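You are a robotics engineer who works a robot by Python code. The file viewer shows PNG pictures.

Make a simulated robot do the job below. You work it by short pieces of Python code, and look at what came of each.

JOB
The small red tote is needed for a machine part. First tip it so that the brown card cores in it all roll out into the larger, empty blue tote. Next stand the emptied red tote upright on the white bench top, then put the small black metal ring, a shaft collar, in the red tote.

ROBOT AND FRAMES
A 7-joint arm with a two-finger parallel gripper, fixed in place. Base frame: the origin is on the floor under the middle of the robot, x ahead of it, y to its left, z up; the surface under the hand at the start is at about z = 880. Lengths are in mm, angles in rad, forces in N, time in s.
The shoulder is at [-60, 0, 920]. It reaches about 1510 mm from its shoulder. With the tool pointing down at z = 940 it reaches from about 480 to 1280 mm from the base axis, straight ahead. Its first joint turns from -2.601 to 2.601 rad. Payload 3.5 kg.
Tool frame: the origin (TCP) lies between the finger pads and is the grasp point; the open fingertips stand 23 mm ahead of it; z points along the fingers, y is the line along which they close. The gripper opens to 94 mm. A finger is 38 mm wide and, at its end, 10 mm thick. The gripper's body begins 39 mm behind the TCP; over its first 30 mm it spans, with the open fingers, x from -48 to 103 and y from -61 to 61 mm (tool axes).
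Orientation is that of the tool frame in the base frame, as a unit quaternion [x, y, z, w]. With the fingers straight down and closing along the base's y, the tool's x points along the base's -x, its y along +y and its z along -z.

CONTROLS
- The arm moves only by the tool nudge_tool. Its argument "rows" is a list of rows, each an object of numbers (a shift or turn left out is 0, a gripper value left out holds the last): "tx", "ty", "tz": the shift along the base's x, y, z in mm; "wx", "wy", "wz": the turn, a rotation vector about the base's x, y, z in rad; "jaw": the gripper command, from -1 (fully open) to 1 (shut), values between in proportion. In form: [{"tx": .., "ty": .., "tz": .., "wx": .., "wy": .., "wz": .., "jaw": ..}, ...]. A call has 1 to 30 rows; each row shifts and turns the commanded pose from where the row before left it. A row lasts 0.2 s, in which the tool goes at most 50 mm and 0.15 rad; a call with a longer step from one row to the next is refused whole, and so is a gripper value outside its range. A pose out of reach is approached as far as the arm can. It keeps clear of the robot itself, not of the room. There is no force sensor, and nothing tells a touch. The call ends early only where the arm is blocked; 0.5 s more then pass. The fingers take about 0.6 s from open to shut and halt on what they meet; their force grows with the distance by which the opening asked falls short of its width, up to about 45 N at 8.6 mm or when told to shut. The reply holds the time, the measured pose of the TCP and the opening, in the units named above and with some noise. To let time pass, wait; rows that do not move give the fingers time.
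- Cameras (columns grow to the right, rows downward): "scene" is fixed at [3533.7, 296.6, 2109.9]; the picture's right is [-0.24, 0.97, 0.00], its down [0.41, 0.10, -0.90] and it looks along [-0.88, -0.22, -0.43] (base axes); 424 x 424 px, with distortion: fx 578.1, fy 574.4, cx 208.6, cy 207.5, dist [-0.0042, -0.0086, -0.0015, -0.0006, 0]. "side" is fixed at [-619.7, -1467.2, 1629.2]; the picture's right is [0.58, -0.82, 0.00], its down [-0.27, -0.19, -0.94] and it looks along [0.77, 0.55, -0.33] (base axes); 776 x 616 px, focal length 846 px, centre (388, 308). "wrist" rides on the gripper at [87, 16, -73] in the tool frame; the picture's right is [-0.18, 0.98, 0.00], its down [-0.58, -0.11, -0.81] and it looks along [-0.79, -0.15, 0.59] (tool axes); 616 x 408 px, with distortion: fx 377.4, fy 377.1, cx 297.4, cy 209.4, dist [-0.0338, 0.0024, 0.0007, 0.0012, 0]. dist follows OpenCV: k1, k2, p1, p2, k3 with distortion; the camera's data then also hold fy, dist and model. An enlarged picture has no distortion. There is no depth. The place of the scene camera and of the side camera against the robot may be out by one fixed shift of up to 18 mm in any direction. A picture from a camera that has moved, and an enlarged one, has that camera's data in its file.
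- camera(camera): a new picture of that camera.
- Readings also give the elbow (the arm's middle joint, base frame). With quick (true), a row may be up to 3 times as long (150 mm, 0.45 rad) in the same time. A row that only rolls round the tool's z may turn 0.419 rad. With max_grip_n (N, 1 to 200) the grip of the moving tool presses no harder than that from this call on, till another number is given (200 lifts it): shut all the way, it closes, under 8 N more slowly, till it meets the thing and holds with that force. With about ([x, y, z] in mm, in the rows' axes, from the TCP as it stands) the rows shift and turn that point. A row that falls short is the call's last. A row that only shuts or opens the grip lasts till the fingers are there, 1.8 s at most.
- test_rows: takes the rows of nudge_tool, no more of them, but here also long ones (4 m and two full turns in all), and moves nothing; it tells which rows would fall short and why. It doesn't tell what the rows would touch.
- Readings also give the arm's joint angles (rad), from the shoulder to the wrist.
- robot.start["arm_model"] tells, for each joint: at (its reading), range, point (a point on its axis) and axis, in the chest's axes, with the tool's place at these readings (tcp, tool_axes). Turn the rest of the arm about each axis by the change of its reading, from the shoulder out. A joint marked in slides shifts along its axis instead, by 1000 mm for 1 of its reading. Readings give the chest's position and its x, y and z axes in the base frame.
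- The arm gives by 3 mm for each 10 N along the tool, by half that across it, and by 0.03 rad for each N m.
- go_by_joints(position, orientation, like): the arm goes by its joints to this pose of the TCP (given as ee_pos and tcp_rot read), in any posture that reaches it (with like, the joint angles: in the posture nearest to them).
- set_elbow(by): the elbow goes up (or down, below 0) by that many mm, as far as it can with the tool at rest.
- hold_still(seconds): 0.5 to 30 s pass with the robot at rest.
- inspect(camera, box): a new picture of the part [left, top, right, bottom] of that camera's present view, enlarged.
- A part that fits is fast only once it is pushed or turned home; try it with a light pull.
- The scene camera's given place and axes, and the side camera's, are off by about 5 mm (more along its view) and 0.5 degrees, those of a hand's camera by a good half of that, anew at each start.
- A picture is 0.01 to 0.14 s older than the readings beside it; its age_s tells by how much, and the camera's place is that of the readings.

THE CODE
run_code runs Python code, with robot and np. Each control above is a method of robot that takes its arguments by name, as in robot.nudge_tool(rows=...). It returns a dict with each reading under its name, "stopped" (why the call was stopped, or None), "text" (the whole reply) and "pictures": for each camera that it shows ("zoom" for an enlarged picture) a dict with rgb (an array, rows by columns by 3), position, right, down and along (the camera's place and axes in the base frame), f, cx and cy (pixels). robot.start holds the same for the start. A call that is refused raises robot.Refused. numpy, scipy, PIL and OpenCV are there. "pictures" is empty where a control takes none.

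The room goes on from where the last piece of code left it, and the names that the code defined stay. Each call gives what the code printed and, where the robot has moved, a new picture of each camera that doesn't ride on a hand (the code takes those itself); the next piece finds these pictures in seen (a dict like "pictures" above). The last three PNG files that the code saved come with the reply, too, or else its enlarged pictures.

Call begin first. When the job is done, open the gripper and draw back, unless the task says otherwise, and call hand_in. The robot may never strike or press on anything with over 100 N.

Request:
begin()

```text
The code runs in /workdir/runs/start0.
t: 0.0
ee_pos: [678.9, -863.5, 1230.1]
tcp_rot: [0.0, 1.0, 0.002, 0.001]
finger_gap: 93.9
joint angles: [0.862, 1.974, 0.337, 0.358, 0.0, -1.972, -0.862]
elbow: [618.2, -791.5, 1364.6]
chest position: [-59.7, -1.2, 918.9]
chest axes: [[1.0, -0.0002, 0.0002], [0.0002, 1.0, 0.0012], [-0.0002, -0.0012, 1.0]]
at 0 s; pictures: scene, side
```

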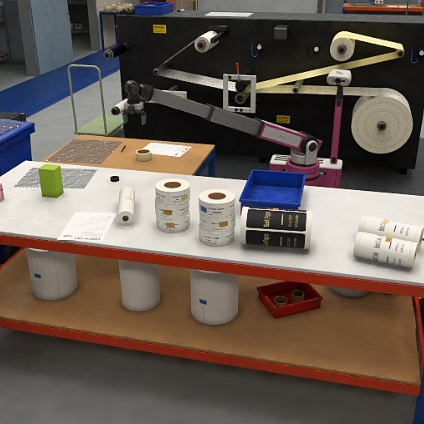

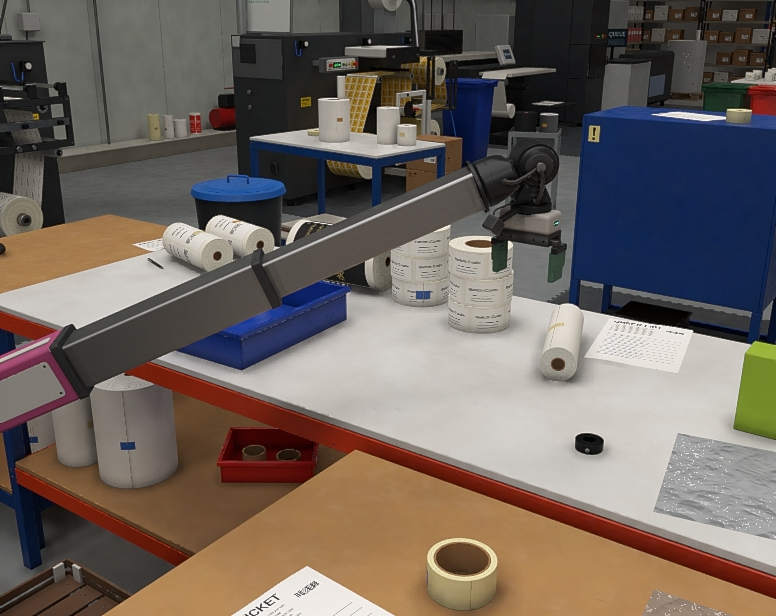

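```python
import pprint
s=robot.start
for k,v in s.items():
    if k!='pictures': print(k, v)
for k,v in s['pictures'].items():
    print(k,{a:b for a,b in v.items() if a!='rgb'})
r1=robot.inspect(camera='scene',box=[230,250,350,340])
r2=robot.inspect(camera='side',box=[190,390,350,510])
r3=robot.camera(camera='wrist')
from PIL import Image
Image.fromarray(r1['pictures']['zoom']['rgb']).save('a.png')
Image.fromarray(r2['pictures']['zoom']['rgb']).save('b.png')
Image.fromarray(r3['pictures']['wrist']['rgb']).save('c.png')
print(r1['text']);print({a:b for a,b in r1['pictures']['zoom'].items() if a!='rgb'})
print(r3['text']);print({a:b for a,b in r3['pictures']['wrist'].items() if a!='rgb'})
```

```text
stopped None
text t: 0.0
ee_pos: [678.9, -863.5, 1230.1]
tcp_rot: [0.0, 1.0, 0.002, 0.001]
finger_gap: 93.9
joint angles: [0.862, 1.974, 0.337, 0.358, 0.0, -1.972, -0.862]
elbow: [618.2, -791.5, 1364.6]
chest position: [-59.7, -1.2, 918.9]
chest axes: [[1.0, -0.0002, 0.0002], [0.0002, 1.0, 0.0012], [-0.0002, -0.0012, 1.0]]
t 0.0
ee_pos [678.9, -863.5, 1230.1]
tcp_rot [0.0, 1.0, 0.002, 0.001]
finger_gap 93.9
joint angles [0.862, 1.974, 0.337, 0.358, 0.0, -1.972, -0.862]
elbow [618.2, -791.5, 1364.6]
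chest position [-59.7, -1.2, 918.9]
chest axes [[1.0, -0.0002, 0.0002], [0.0002, 1.0, 0.0012], [-0.0002, -0.0012, 1.0]]
arm_model {'at': [0.86219, 1.97327, 0.33667, 0.35709, -0.00017, -1.97292, -0.86219], 'range': [[-2.56563, 2.56563], [0.66323, 2.40855], [0.0, 0.40143], [0.0, 0.40143], [-2.86234, 2.86234], [-2.00713, 2.00713], [-3.00197, 3.00197]], 'point': [[0.2, 1.0, -129.1], [0.2, 1.1, 0.9], [453.3, -527.1, 297.8], [679.1, -790.4, 445.8], [679.1, -790.4, 445.8], [739.0, -860.2, 485.0], [739.0, -860.3, 420.0]], 'axis': [[-0.0002, -0.0012, -1.0], [-0.7593, -0.6507, 0.001], [0.5988, -0.6982, 0.3924], [0.5988, -0.6982, 0.3924], [0.5988, -0.6982, 0.3924], [-0.7594, -0.6507, 0.0012], [-0.0003, -0.0016, -1.0]], 'slides': [False, False, True, True, False, False, False], 'tcp': [739.0, -860.4, 313.0], 'tool_axes': [[-1.0, 0.0002, 0.0003], [0.0002, 1.0, -0.0016], [-0.0003, -0.0016, -1.0]]}
scene {'position': array([3533.7,  296.6, 2109.9]), 'right': array([-0.2448,  0.9696,  0.    ]), 'down': array([ 0.4131,  0.1043, -0.9047]), 'along': array([-0.8771, -0.2215, -0.4261]), 'f': 578.1, 'cx': 208.6, 'cy': 207.5, 'fy': 574.4, 'dist': array([-0.0042, -0.0086, -0.0015, -0.0006,  0.    ]), 'model': 'radial', 'age_s': 0.085}
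wrist {'position': array([ 591.2, -846. , 1302.2]), 'right': array([0.1848, 0.9828, 0.0014]), 'down': array([ 0.5799, -0.1101,  0.8072]), 'along': array([ 0.7935, -0.1483, -0.5903]), 'f': 377.4, 'cx': 297.4, 'cy': 209.4, 'fy': 377.1, 'dist': array([-0.0338,  0.0024,  0.0007,  0.0012,  0.    ]), 'model': 'radial', 'age_s': 0.115}
side {'position': array([ -619.7, -1467.2,  1629.2]), 'right': array([ 0.5776, -0.8163,  0.    ]), 'down': array([-0.2681, -0.1897, -0.9445]), 'along': array([ 0.771 ,  0.5456, -0.3284]), 'f': 846.2, 'cx': 388.0, 'cy': 308.0, 'age_s': 0.108}
3.53 times; it has an f, cx and cy of its own
{'position': array([3533.7,  296.6, 2109.9]), 'right': array([-0.2448,  0.9696,  0.    ]), 'down': array([ 0.4131,  0.1043, -0.9047]), 'along': array([-0.8771, -0.2215, -0.4261]), 'f': 2038.3, 'cx': -75.7, 'cy': -99.1, 'age_s': 0.085}
taken
{'position': array([ 591.2, -846. , 1302.2]), 'right': array([0.1848, 0.9828, 0.0014]), 'down': array([ 0.5799, -0.1101,  0.8072]), 'along': array([ 0.7935, -0.1483, -0.5903]), 'f': 377.4, 'cx': 297.4, 'cy': 209.4, 'fy': 377.1, 'dist': array([-0.0338,  0.0024,  0.0007,  0.0012,  0.    ]), 'model': 'radial', 'age_s': 0.115}
at 0 s; pictures: a.png, b.png, c.png
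```

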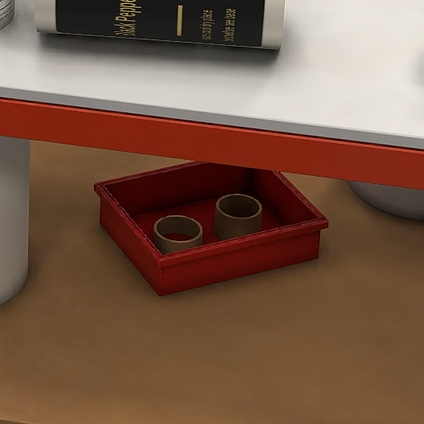

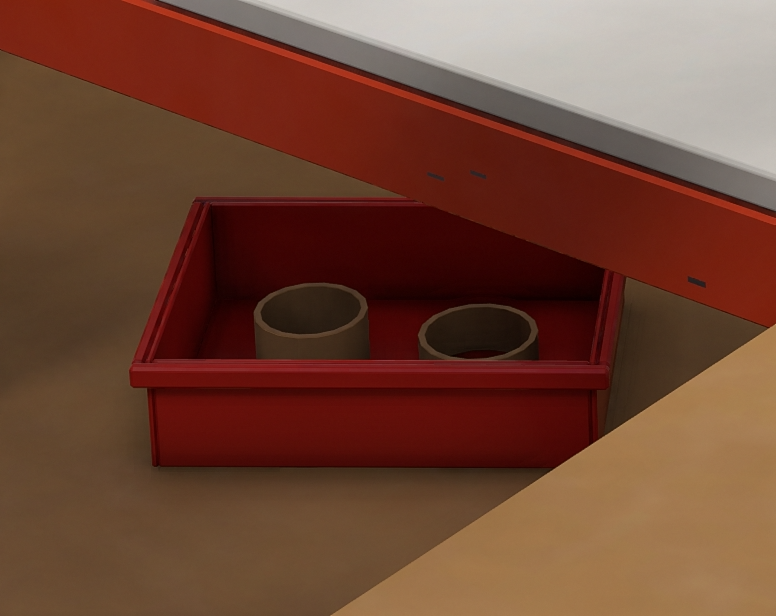

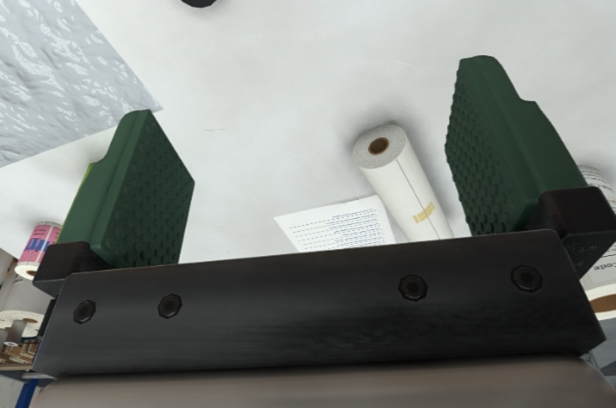

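```python
import cv2
from scipy.spatial.transform import Rotation as Rot
np.set_printoptions(precision=3,suppress=True,linewidth=150)
def ray(p,u,v):
    fx=p['f'];fy=p.get('fy',fx)
    if 'dist' in p:
        K=np.array([[fx,0,p['cx']],[0,fy,p['cy']],[0,0,1]])
        x,y=cv2.undistortPoints(np.array([[[u,v]]],float),K,np.array(p['dist']))[0,0]
    else:
        x=(u-p['cx'])/fx;y=(v-p['cy'])/fy
    d=x*np.array(p['right'])+y*np.array(p['down'])+np.array(p['along'])
    return np.array(p['position'],float),d/np.linalg.norm(d)
def onz(p,u,v,z):
    o,d=ray(p,u,v);return o+d*(z-o[2])/d[2]
def tri(*obs):
    A=np.zeros((3,3));b=np.zeros(3);R=[]
    for p,u,v in obs:
        o,d=ray(p,u,v);M=np.eye(3)-np.outer(d,d);A+=M;b+=M@o;R.append((o,M))
    X=np.linalg.solve(A,b)
    return X,[round(float(np.linalg.norm(M@(X-o))),1) for o,M in R]
def proj(p,X):
    X=np.atleast_2d(np.array(X,float))-np.array(p['position'])
    c=X@np.array([p['right'],p['down'],p['along']]).T
    x=c[:,0]/c[:,2];y=c[:,1]/c[:,2]
    if 'dist' in p:
        k1,k2,p1,p2,k3=p['dist'];r2=x*x+y*y;g=1+k1*r2+k2*r2*r2+k3*r2**3
        x,y=x*g+2*p1*x*y+p2*(r2+2*x*x),y*g+p1*(r2+2*y*y)+2*p2*x*y
    return np.c_[x*p['f']+p['cx'],y*p.get('fy',p['f'])+p['cy']]
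def save(p,name,scale=1):
    im=Image.fromarray(p['rgb'] if isinstance(p,dict) else p)
    if scale!=1: im=im.resize((int(im.width*scale),int(im.height*scale)),Image.LANCZOS)
    im.save(name)
def zoom(cam,box): return robot.inspect(camera=cam,box=box)['pictures']['zoom']
zs_red=r1['pictures']['zoom'];zd_red=r2['pictures']['zoom']
S0=s['pictures']['scene'];D0=s['pictures']['side'];W0=r3['pictures']['wrist']
zs_blue=zoom('scene',[220,150,330,260]);zd_blue=zoom('side',[150,240,390,430])
save(zs_blue,'a.png',2);save(zd_blue,'b.png');save(S0,'c.png',3)
print(tri((zs_red,94,184),(zd_red,610,366)))
print(tri((zs_red,160,262),(zd_red,626,270)))
print(tri((zs_red,329,222),(zd_red,196,199)))
print(tri((zs_red,178,228),(zd_red,478,332)))
print(tri((zs_red,239,206),(zd_red,311,309)))
print('collar',tri((S0,114.5,178),(D0,589,440)))
```

```text
(array([984.188, -85.074, 436.683]), [1.8, 1.8])
(array([1123.148,   28.193,  407.237]), [6.0, 6.0])
(array([995.947, 261.833, 435.655]), [3.0, 3.0])
(array([1016.255,   46.756,  401.915]), [2.1, 2.1])
(array([958.804, 129.007, 416.935]), [2.5, 2.5])
collar (array([ 747.759, -955.254,  877.386]), [3.3, 3.3])
at 0 s; pictures: a.png, b.png, c.png
```

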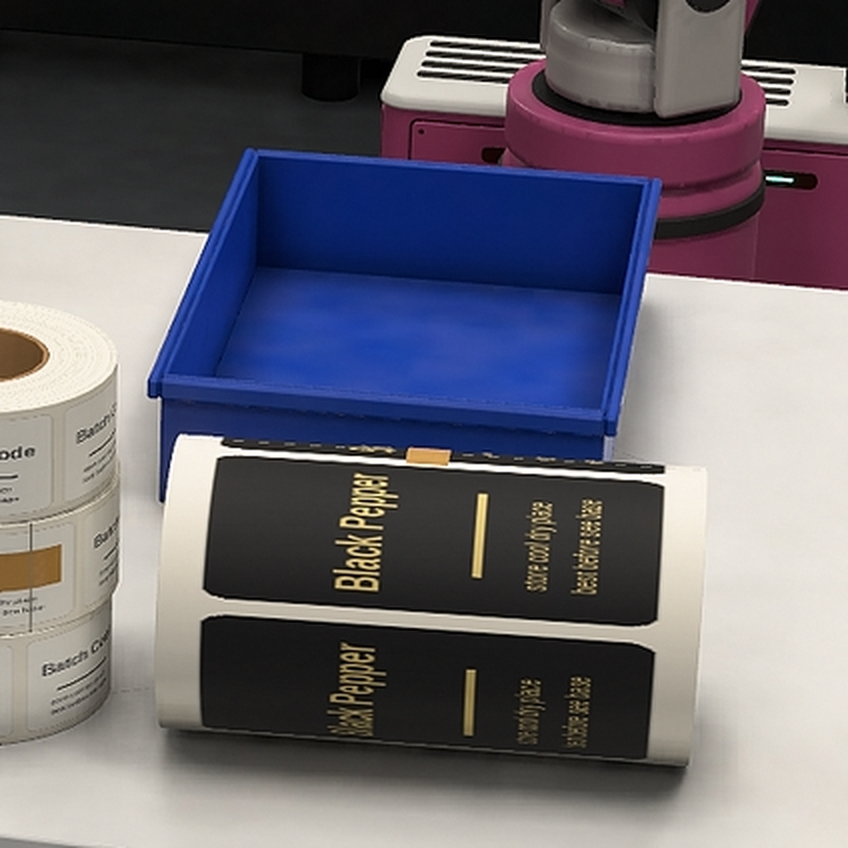

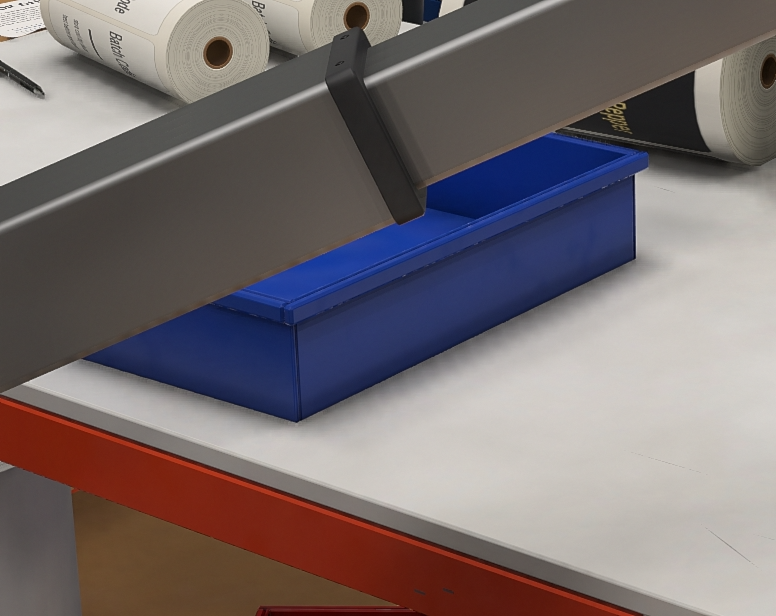

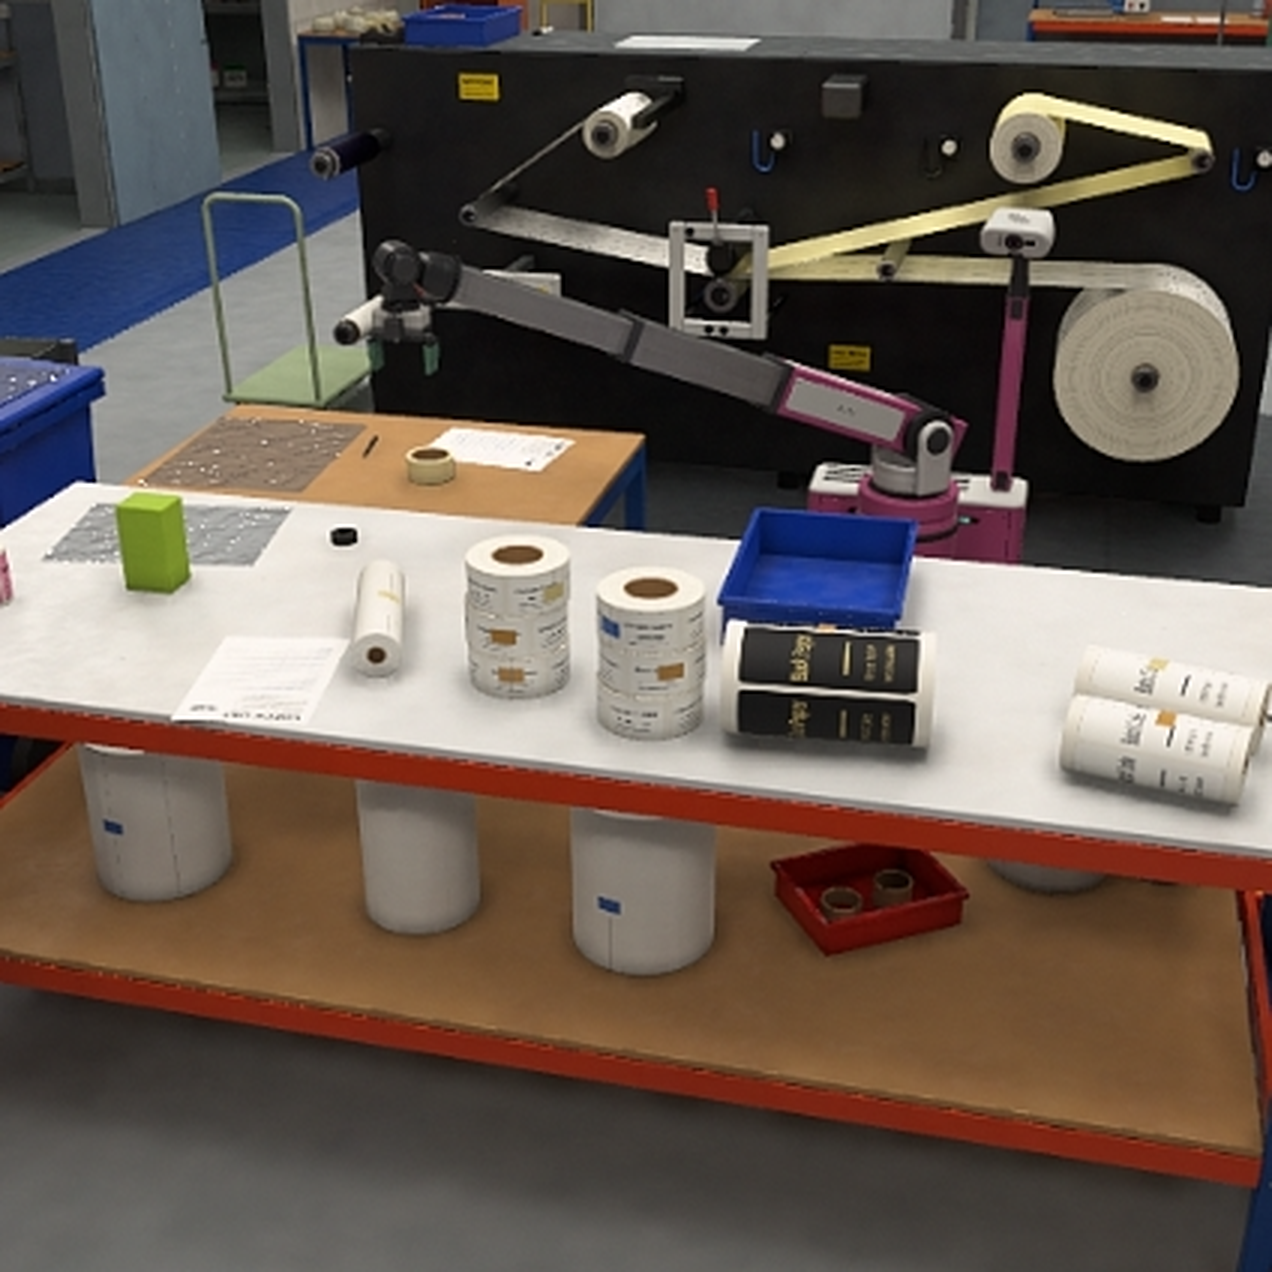

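```python
print('blue near right rim',tri((zs_blue,249/2,150/2),(zd_blue,290,306)))
print('blue far right rim',tri((zs_blue,150/2,380/2),(zd_blue,647,153)))
for uv in [(249,150),(661,179),(617,412),(150,380)]: print(onz(zs_blue,uv[0]/2,uv[1]/2,960))
for z in (865,880):
  print('z',z)
  print('blue bottom',onz(zd_blue,298,421,z),onz(zd_blue,635,259,z),onz(zd_blue,84,359,z))
  print('near edge side',[onz(D0,u,v,z) for u,v in [(0,305),(380,437),(776,570)]])
  print('near edge scene',[onz(S0,u/3,v/3,z) for u,v in [(78,483),(720,538),(1272,582)]])
  print('far edge scene',[onz(S0,u/3,v/3,z) for u,v in [(0,698),(640,773),(1272,850)]])
  print('brown table',onz(D0,357,451,z),onz(S0,644/3,433/3,z),onz(S0,236/3,405/3,z))
for uv in [(131,366),(610,366),(626,270),(196,199)]: print(onz(zd_red,*uv,435))
for uv in [(94,184),(160,262),(329,222)]: print(onz(zs_red,*uv,435))
print(onz(zd_red,154,466,360),onz(zs_red,162,296,360),onz(zs_red,319,258,360),onz(zs_red,101,224,360))
save(D0,'a.png',2)
z=zoom('side',[0,280,300,616]);save(z,'b.png')
z=zoom('scene',[280,70,400,200]);save(z,'c.png',2)
```

```text
blue near right rim (array([ 620.673, -190.643,  956.571]), [3.6, 3.6])
blue far right rim (array([1032.539, -180.045,  957.924]), [2.4, 2.4])
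[ 636.319 -190.687  960.   ]
[620.431  97.913 960.   ]
[1017.01   109.086  960.   ]
[1040.727 -180.522  960.   ]
z 865
blue bottom [ 633.332 -174.676  865.   ] [1033.102 -162.879  865.   ] [625.189  37.316 865.   ]
near edge side [array([572.52 , 697.054, 865.   ]), array([ 552.63 , -618.856,  865.   ]), array([  553.162, -1328.629,   865.   ])]
near edge scene [array([  595.5 , -1593.97,   865.  ]), array([ 564.014, -270.658,  865.   ]), array([527.303, 720.268, 865.   ])]
far edge scene [array([ 1474.883, -1217.905,   865.   ]), array([1456.164, -207.229,  865.   ]), array([1450.13 ,  648.444,  865.   ])]
brown table [ 483.561 -616.191  865.   ] [   8.154 -552.452  865.   ] [   46.051 -1508.548   865.   ]
z 880
blue bottom [ 608.737 -200.046  880.   ] [1000.66  -188.481  880.   ] [600.753   7.785 880.   ]
near edge side [array([549.118, 654.573, 880.   ]), array([ 529.619, -635.508,  880.   ]), array([  530.141, -1331.349,   880.   ])]
near edge scene [array([  630.903, -1571.191,   880.   ]), array([ 599.796, -263.823,  880.   ]), array([563.528, 715.163, 880.   ])]
far edge scene [array([ 1499.69 , -1199.657,   880.   ]), array([1481.197, -201.158,  880.   ]), array([1475.235,  644.205,  880.   ])]
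brown table [ 461.906 -632.895  880.   ] [  50.634 -542.222  880.   ] [   88.074 -1486.798   880.   ]
[825.817 146.66  435.   ]
[986.747 -80.775 435.   ]
[1082.258  -13.581  435.   ]
[997.979 267.496 435.   ]
[983.483 -86.762 435.   ]
[1156.564   36.95   435.   ]
[998.678 259.612 435.   ]
[841.04  150.272 360.   ] [1131.781   39.959  360.   ] [982.989 250.287 360.   ] [974.674 -74.922 360.   ]
at 0 s; pictures: a.png, b.png, c.png
```

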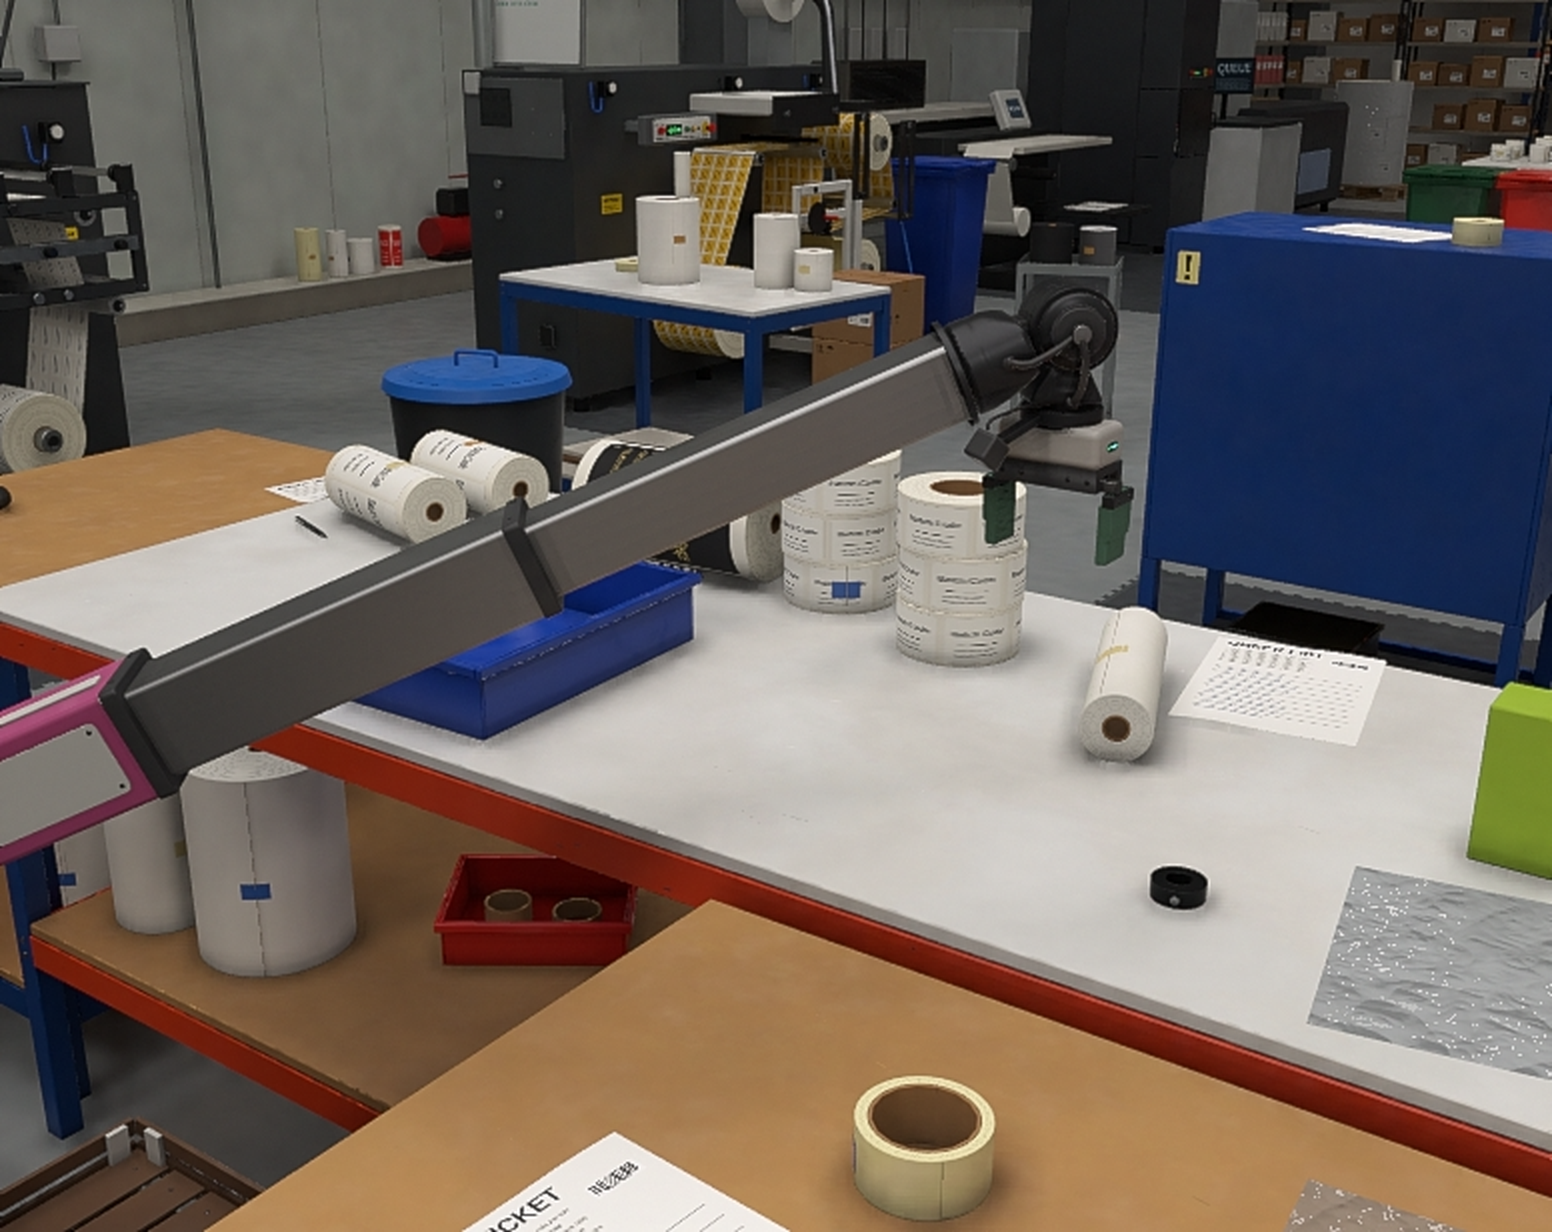

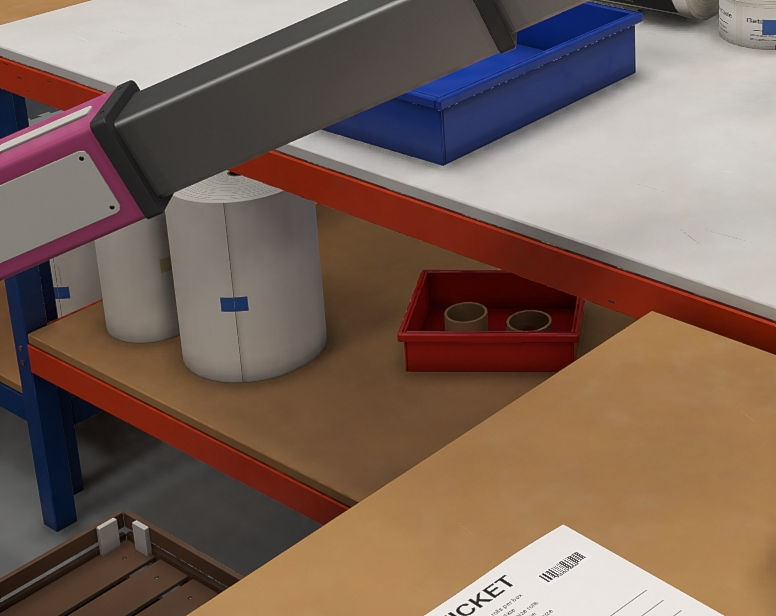

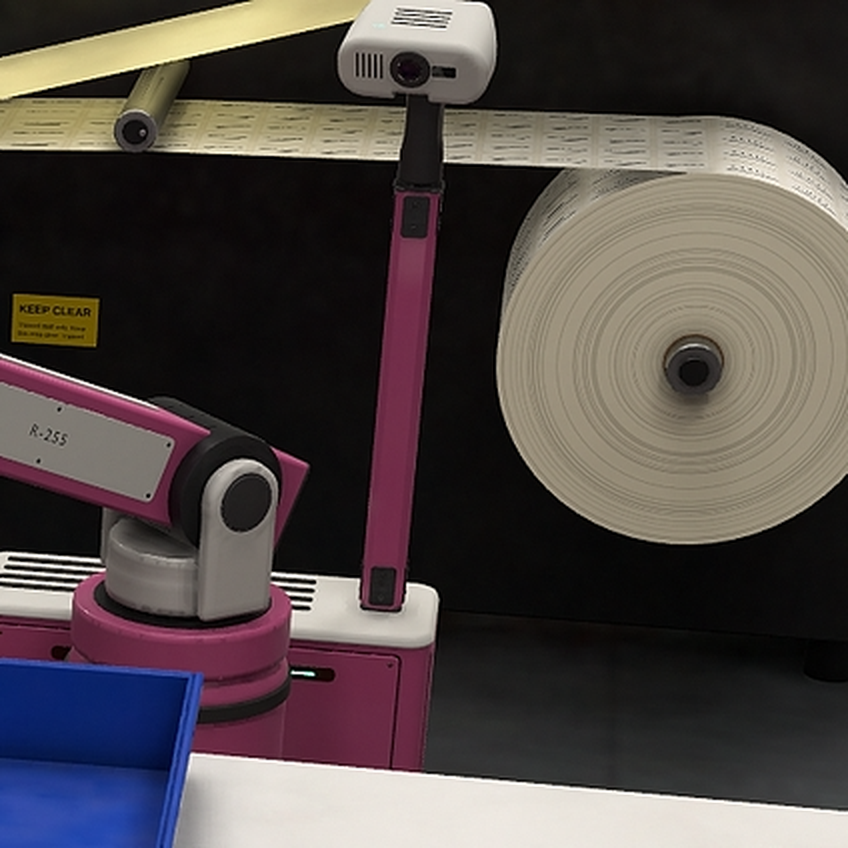

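```python
SH=np.array([-59.5,0,920.])
last=dict(robot.start)
def upd(r):
    global last
    if 'ee_pos' in r: last=r
    return r
def pose(): return np.array(last['ee_pos'],float),Rot.from_quat(last['tcp_rot'])
def mkrows(p0,R0,p1,R1,step=30,astep=0.1,jaw=None,ease=True):
    dp=np.array(p1,float)-p0;dw=(R1*R0.inv()).as_rotvec()
    n=int(max(1,np.ceil(np.linalg.norm(dp)/step),np.ceil(np.linalg.norm(dw)/astep)))
    w=np.ones(n)
    if ease and n>=2: w=np.r_[0.35,0.7,np.ones(n-2),0.7,0.35]
    w=w/w.sum()
    rows=[]
    for a in w:
        d=dict(tx=dp[0]*a,ty=dp[1]*a,tz=dp[2]*a,wx=dw[0]*a,wy=dw[1]*a,wz=dw[2]*a)
        d={k:float(v) for k,v in d.items()}
        if jaw is not None: d['jaw']=jaw
        rows.append(d)
    return rows
def show():
    p,R=pose();W=p-172*R.as_matrix()[:,2]
    print('t',last['t'],'p',p,'q',last['tcp_rot'],'gap',last['finger_gap'],'J',last['joint angles'],'W',W.round(0),'stop',last.get('stopped'))
def run(rows,**kw):
    for i in range(0,len(rows),30):
        r=upd(robot.nudge_tool(rows=rows[i:i+30],**kw))
        if r['stopped']:
            print('STOPPED',r['text']);break
    show();return r
def move(p1,R1=None,**kw):
    p0,R0=pose()
    if R1 is None:R1=R0
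    return run(mkrows(p0,R0,p1,R1,**kw))
RD=Rot.from_quat([0,1,0,0])
def Rz(deg): return Rot.from_euler('z',deg,degrees=True)
def Rx(deg): return Rot.from_euler('x',deg,degrees=True)
def Ry(deg): return Rot.from_euler('y',deg,degrees=True)
def wr(): return robot.camera(camera='wrist')['pictures']['wrist']
def ik(p,R):
    M=R.as_matrix();W=np.array(p)-172*M[:,2];d=W-SH;L=np.linalg.norm(d);b=d/L
    return dict(W=W.round(0),L=round(L),elev=round(np.degrees(np.arcsin(b[2])),1),yaw=round(np.degrees(np.arctan2(b[1],b[0])),1),j6=round(np.degrees(np.arccos(b@M[:,2])),1))
zb=zoom('side',[0,130,600,460]);zh=zoom('side',[440,130,600,290])
def mark(p,pts,name,scale=1,r=3):
    im=cv2.resize(p['rgb'],None,fx=scale,fy=scale,interpolation=cv2.INTER_CUBIC).copy()
    for u,v in proj(p,pts):
        if abs(u)<1e4 and abs(v)<1e4: cv2.circle(im,(int(round(u*scale)),int(round(v*scale))),r,(0,255,0),-1)
    Image.fromarray(im).save(name)
p,R=pose();W=p-172*R.as_matrix()[:,2];b=(W-SH)/np.linalg.norm(W-SH);l=np.cross([0,0,1],b);l/=np.linalg.norm(l);u=np.cross(b,l)
pts=[SH+b*t+u*h+l*k for t in (300,400,600,800,1000,1100) for h,k in ((45,40),(45,-40),(-45,-40))]+[W,p]
mark(zb,pts,'a.png',2)
mark(zh,[W,p,p+[0,47,-23],p+[0,-47,-23],W0['position']],'b.png',1.5)
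print(ik(p,R))
```

```text
{'W': array([ 679., -864., 1402.]), 'L': 1234, 'elev': np.float64(23.0), 'yaw': np.float64(-49.5), 'j6': np.float64(113.1)}
at 0 s; pictures: a.png, b.png
```

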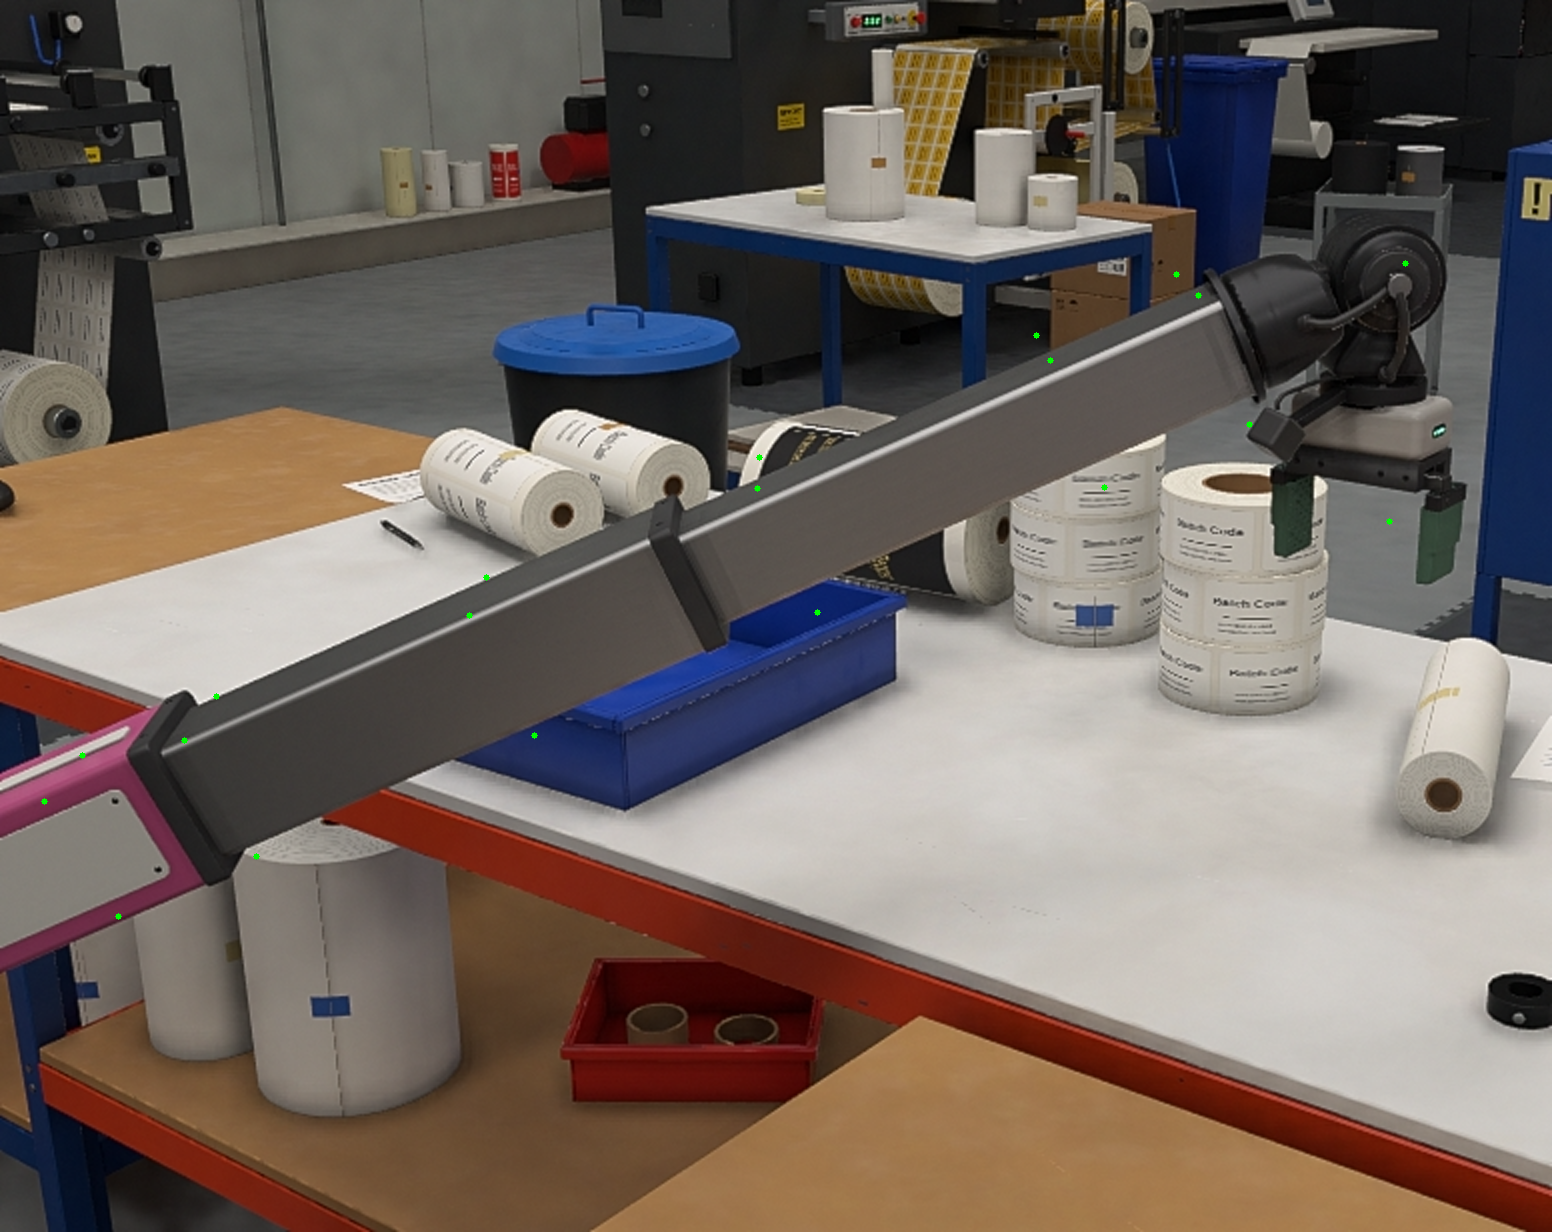

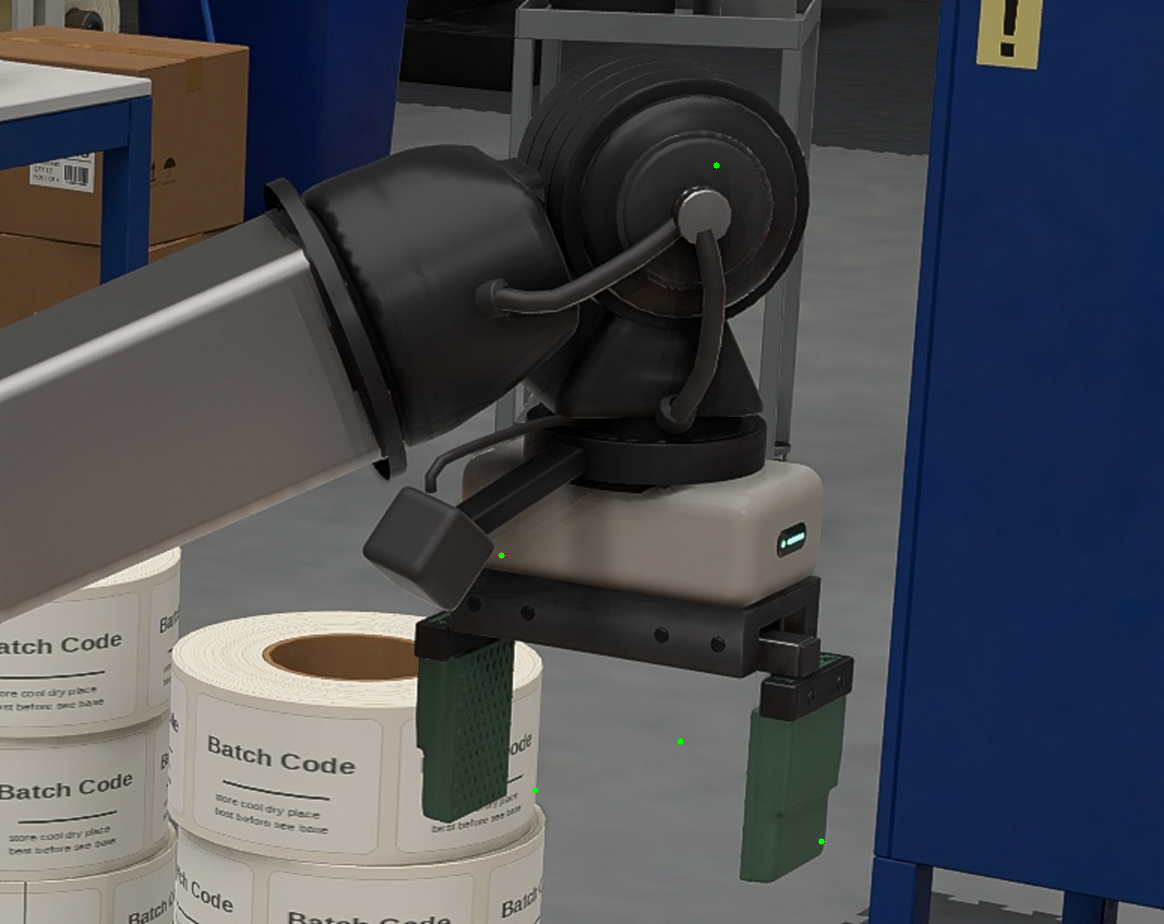

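```python
move([620,-950,1080],RD,step=40)
W1=wr()
move([660,-900,1000],Rz(-35)*RD,step=40)
W2=wr()
save(W1,'a.png',2);save(W2,'b.png',2)
print({a:b for a,b in W1.items() if a!='rgb'})
```

```text
t 2.4 p [ 621.3 -948.7 1080.8] q [0.0, 1.0, 0.002, 0.001] gap 93.9 J [0.946, 1.85, 0.326, 0.347, 0.0, -1.85, -0.946] W [ 621. -949. 1253.] stop None
t 4.5 p [ 660.  -900.3 1000.4] q [0.301, 0.953, -0.002, -0.002] gap 93.9 J [0.894, 1.787, 0.311, 0.328, -0.007, -1.789, -0.284] W [ 661. -900. 1172.] stop None
{'position': array([ 534.1, -932.4, 1154.2]), 'right': array([0.186, 0.983, 0.001]), 'down': array([ 0.581, -0.111,  0.806]), 'along': array([ 0.792, -0.149, -0.592]), 'f': 377.4, 'cx': 297.4, 'cy': 209.4, 'fy': 377.1, 'dist': array([-0.034,  0.002,  0.001,  0.001,  0.   ]), 'model': 'radial', 'age_s': 0.115}
at 5 s; pictures: scene, side, a.png, b.png
```

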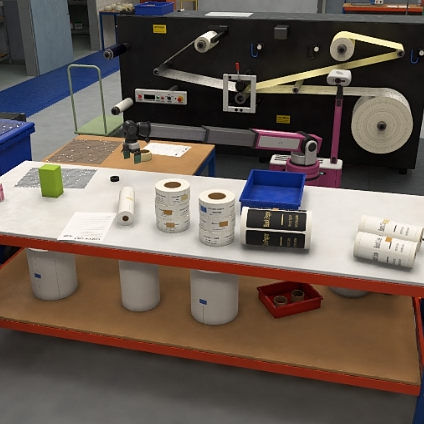

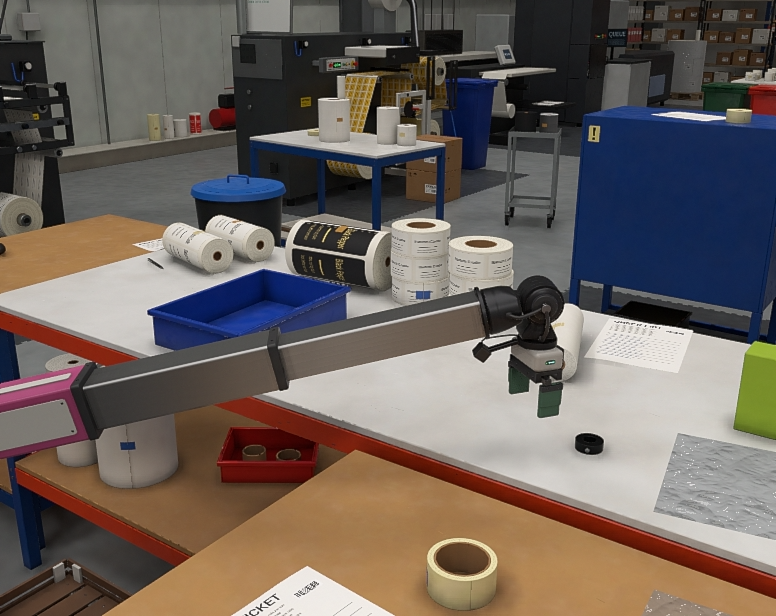

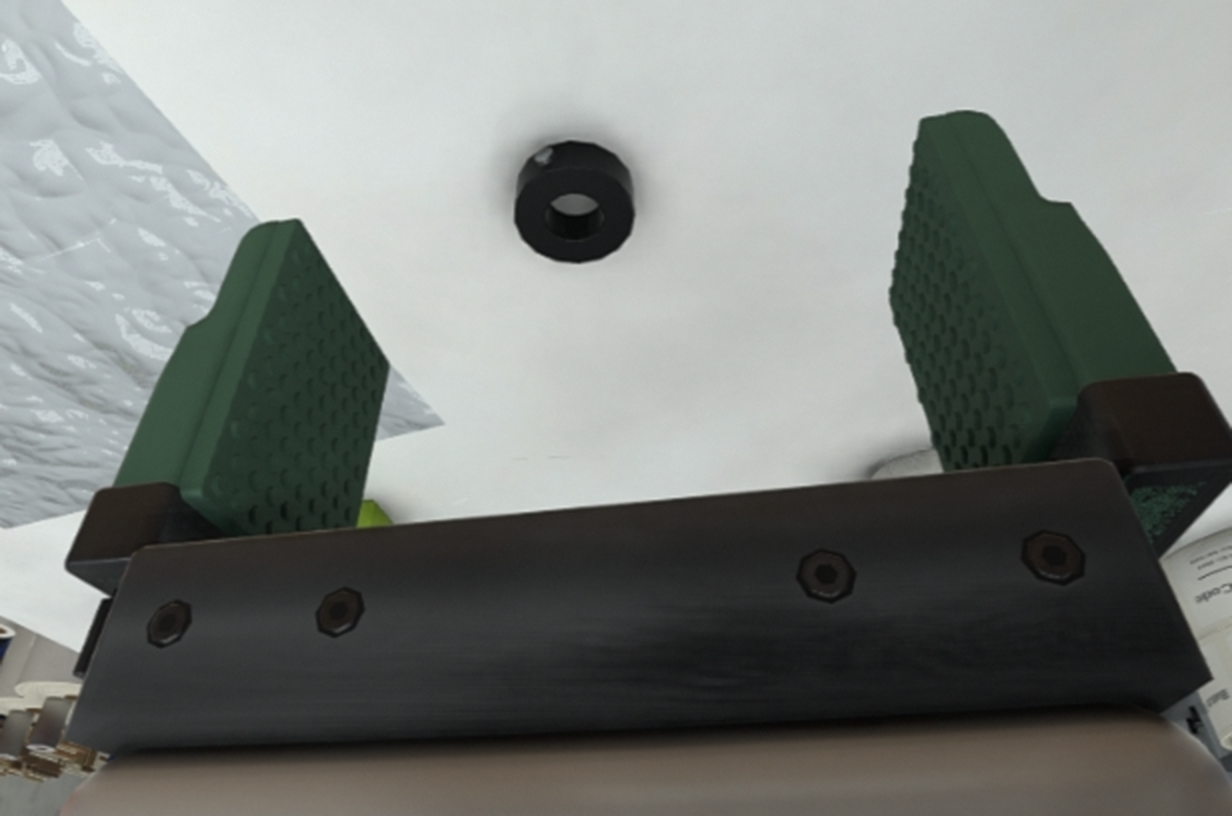

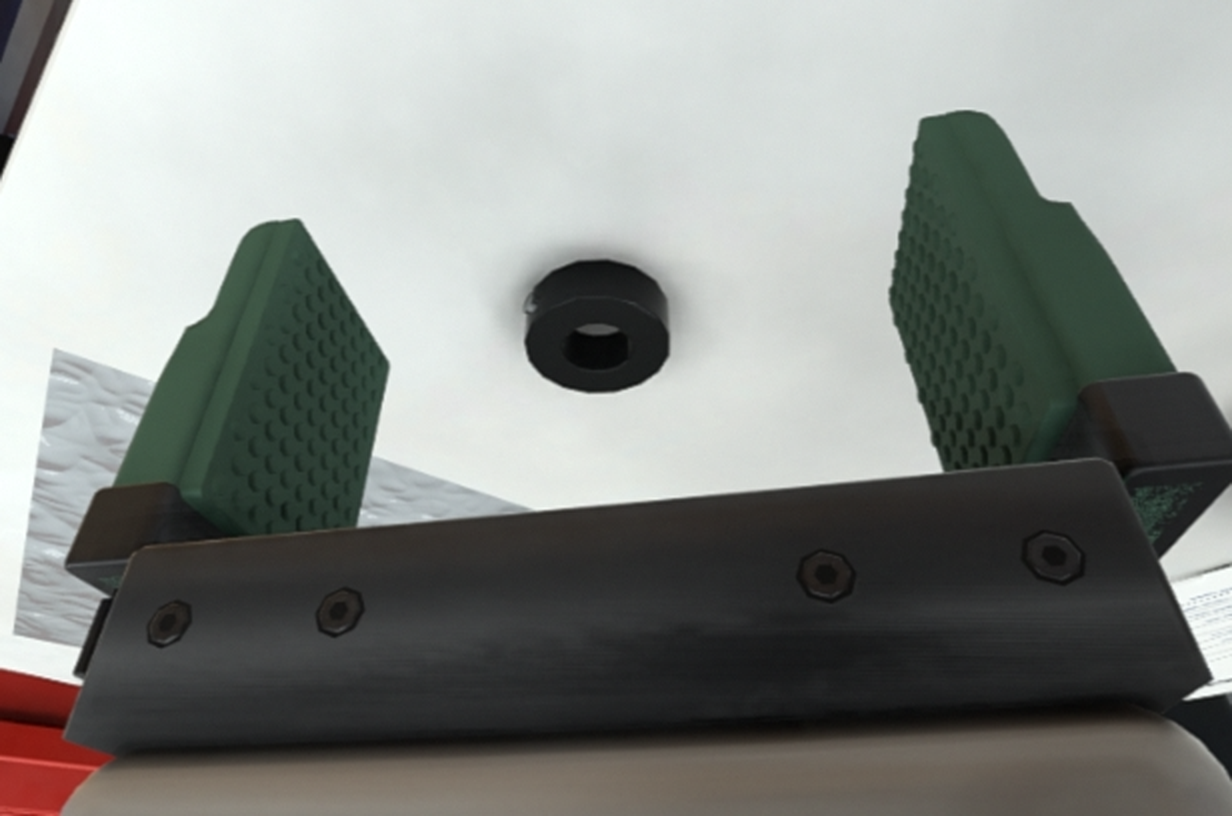

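```python
print('collar top',tri((W1,574.5/2,215/2),(W2,597/2,344/2)))
print('foil corner',tri((W1,444/2,424/2),(W0,163,110)))
X,_=tri((W1,574.5/2,215/2),(W2,597/2,344/2))
print(onz(W1,515/2,212/2,X[2]),onz(W1,635/2,215/2,X[2]),onz(W2,525/2,341/2,X[2]),onz(W2,670/2,341/2,X[2]))
for z in (865,870,875,880): print(z,'bottom near',onz(W2,597/2,260/2,z),onz(W1,575/2,140/2,z),'foil',onz(W2,54/2,349/2,z),onz(D0,654,511,z),'edge',onz(W2,0,178/2,z),onz(W2,68/2,0,z))
move([640,-450,1060],Rz(45)*RD,step=45)
W3=wr()
move([520,-50,1080],RD,step=45)
W4=wr()
save(W3,'a.png',2);save(W4,'b.png',2)
```

```text
collar top (array([ 738.456, -979.662,  891.209]), [0.0, 0.0])
foil corner (array([  895.37 , -1096.97 ,   874.862]), [0.4, 0.4])
[  732.07  -1004.445   891.209] [ 743.358 -954.035  891.209] [ 719.102 -996.572  891.209] [ 755.739 -960.249  891.209]
865 bottom near [ 727.021 -968.224  865.   ] [ 719.447 -975.856  865.   ] foil [  597.244 -1163.409   865.   ] [  603.405 -1131.918   865.   ] edge [  559.742 -1080.936   865.   ] [  559.505 -1002.075   865.   ]
870 bottom near [ 723.928 -965.043  870.   ] [ 716.242 -975.105  870.   ] foil [  597.269 -1155.538   870.   ] [  595.402 -1134.111   870.   ] edge [  560.668 -1075.047   870.   ] [ 560.437 -998.08   870.   ]
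875 bottom near [ 720.835 -961.861  875.   ] [ 713.038 -974.353  875.   ] foil [  597.295 -1147.666   875.   ] [  587.4   -1136.305   875.   ] edge [  561.595 -1069.157   875.   ] [ 561.369 -994.085  875.   ]
880 bottom near [ 717.743 -958.679  880.   ] [ 709.833 -973.602  880.   ] foil [  597.32  -1139.795   880.   ] [  579.397 -1138.499   880.   ] edge [  562.521 -1063.267   880.   ] [ 562.301 -990.09   880.   ]
t 8.8 p [ 638.1 -450.7 1058.8] q [-0.383, 0.924, -0.003, -0.001] gap 93.9 J [0.571, 1.929, 0.166, 0.182, -0.005, -1.927, -1.36] W [ 638. -450. 1231.] stop None
t 10.7 p [ 575.9 -230.  1071.2] q [-0.177, 0.984, -0.003, 0.004] gap 93.9 J [0.347, 2.018, 0.096, 0.112, -0.002, -2.011, -0.705] W [ 574. -229. 1243.] stop None
at 11 s; pictures: scene, side, a.png, b.png
```

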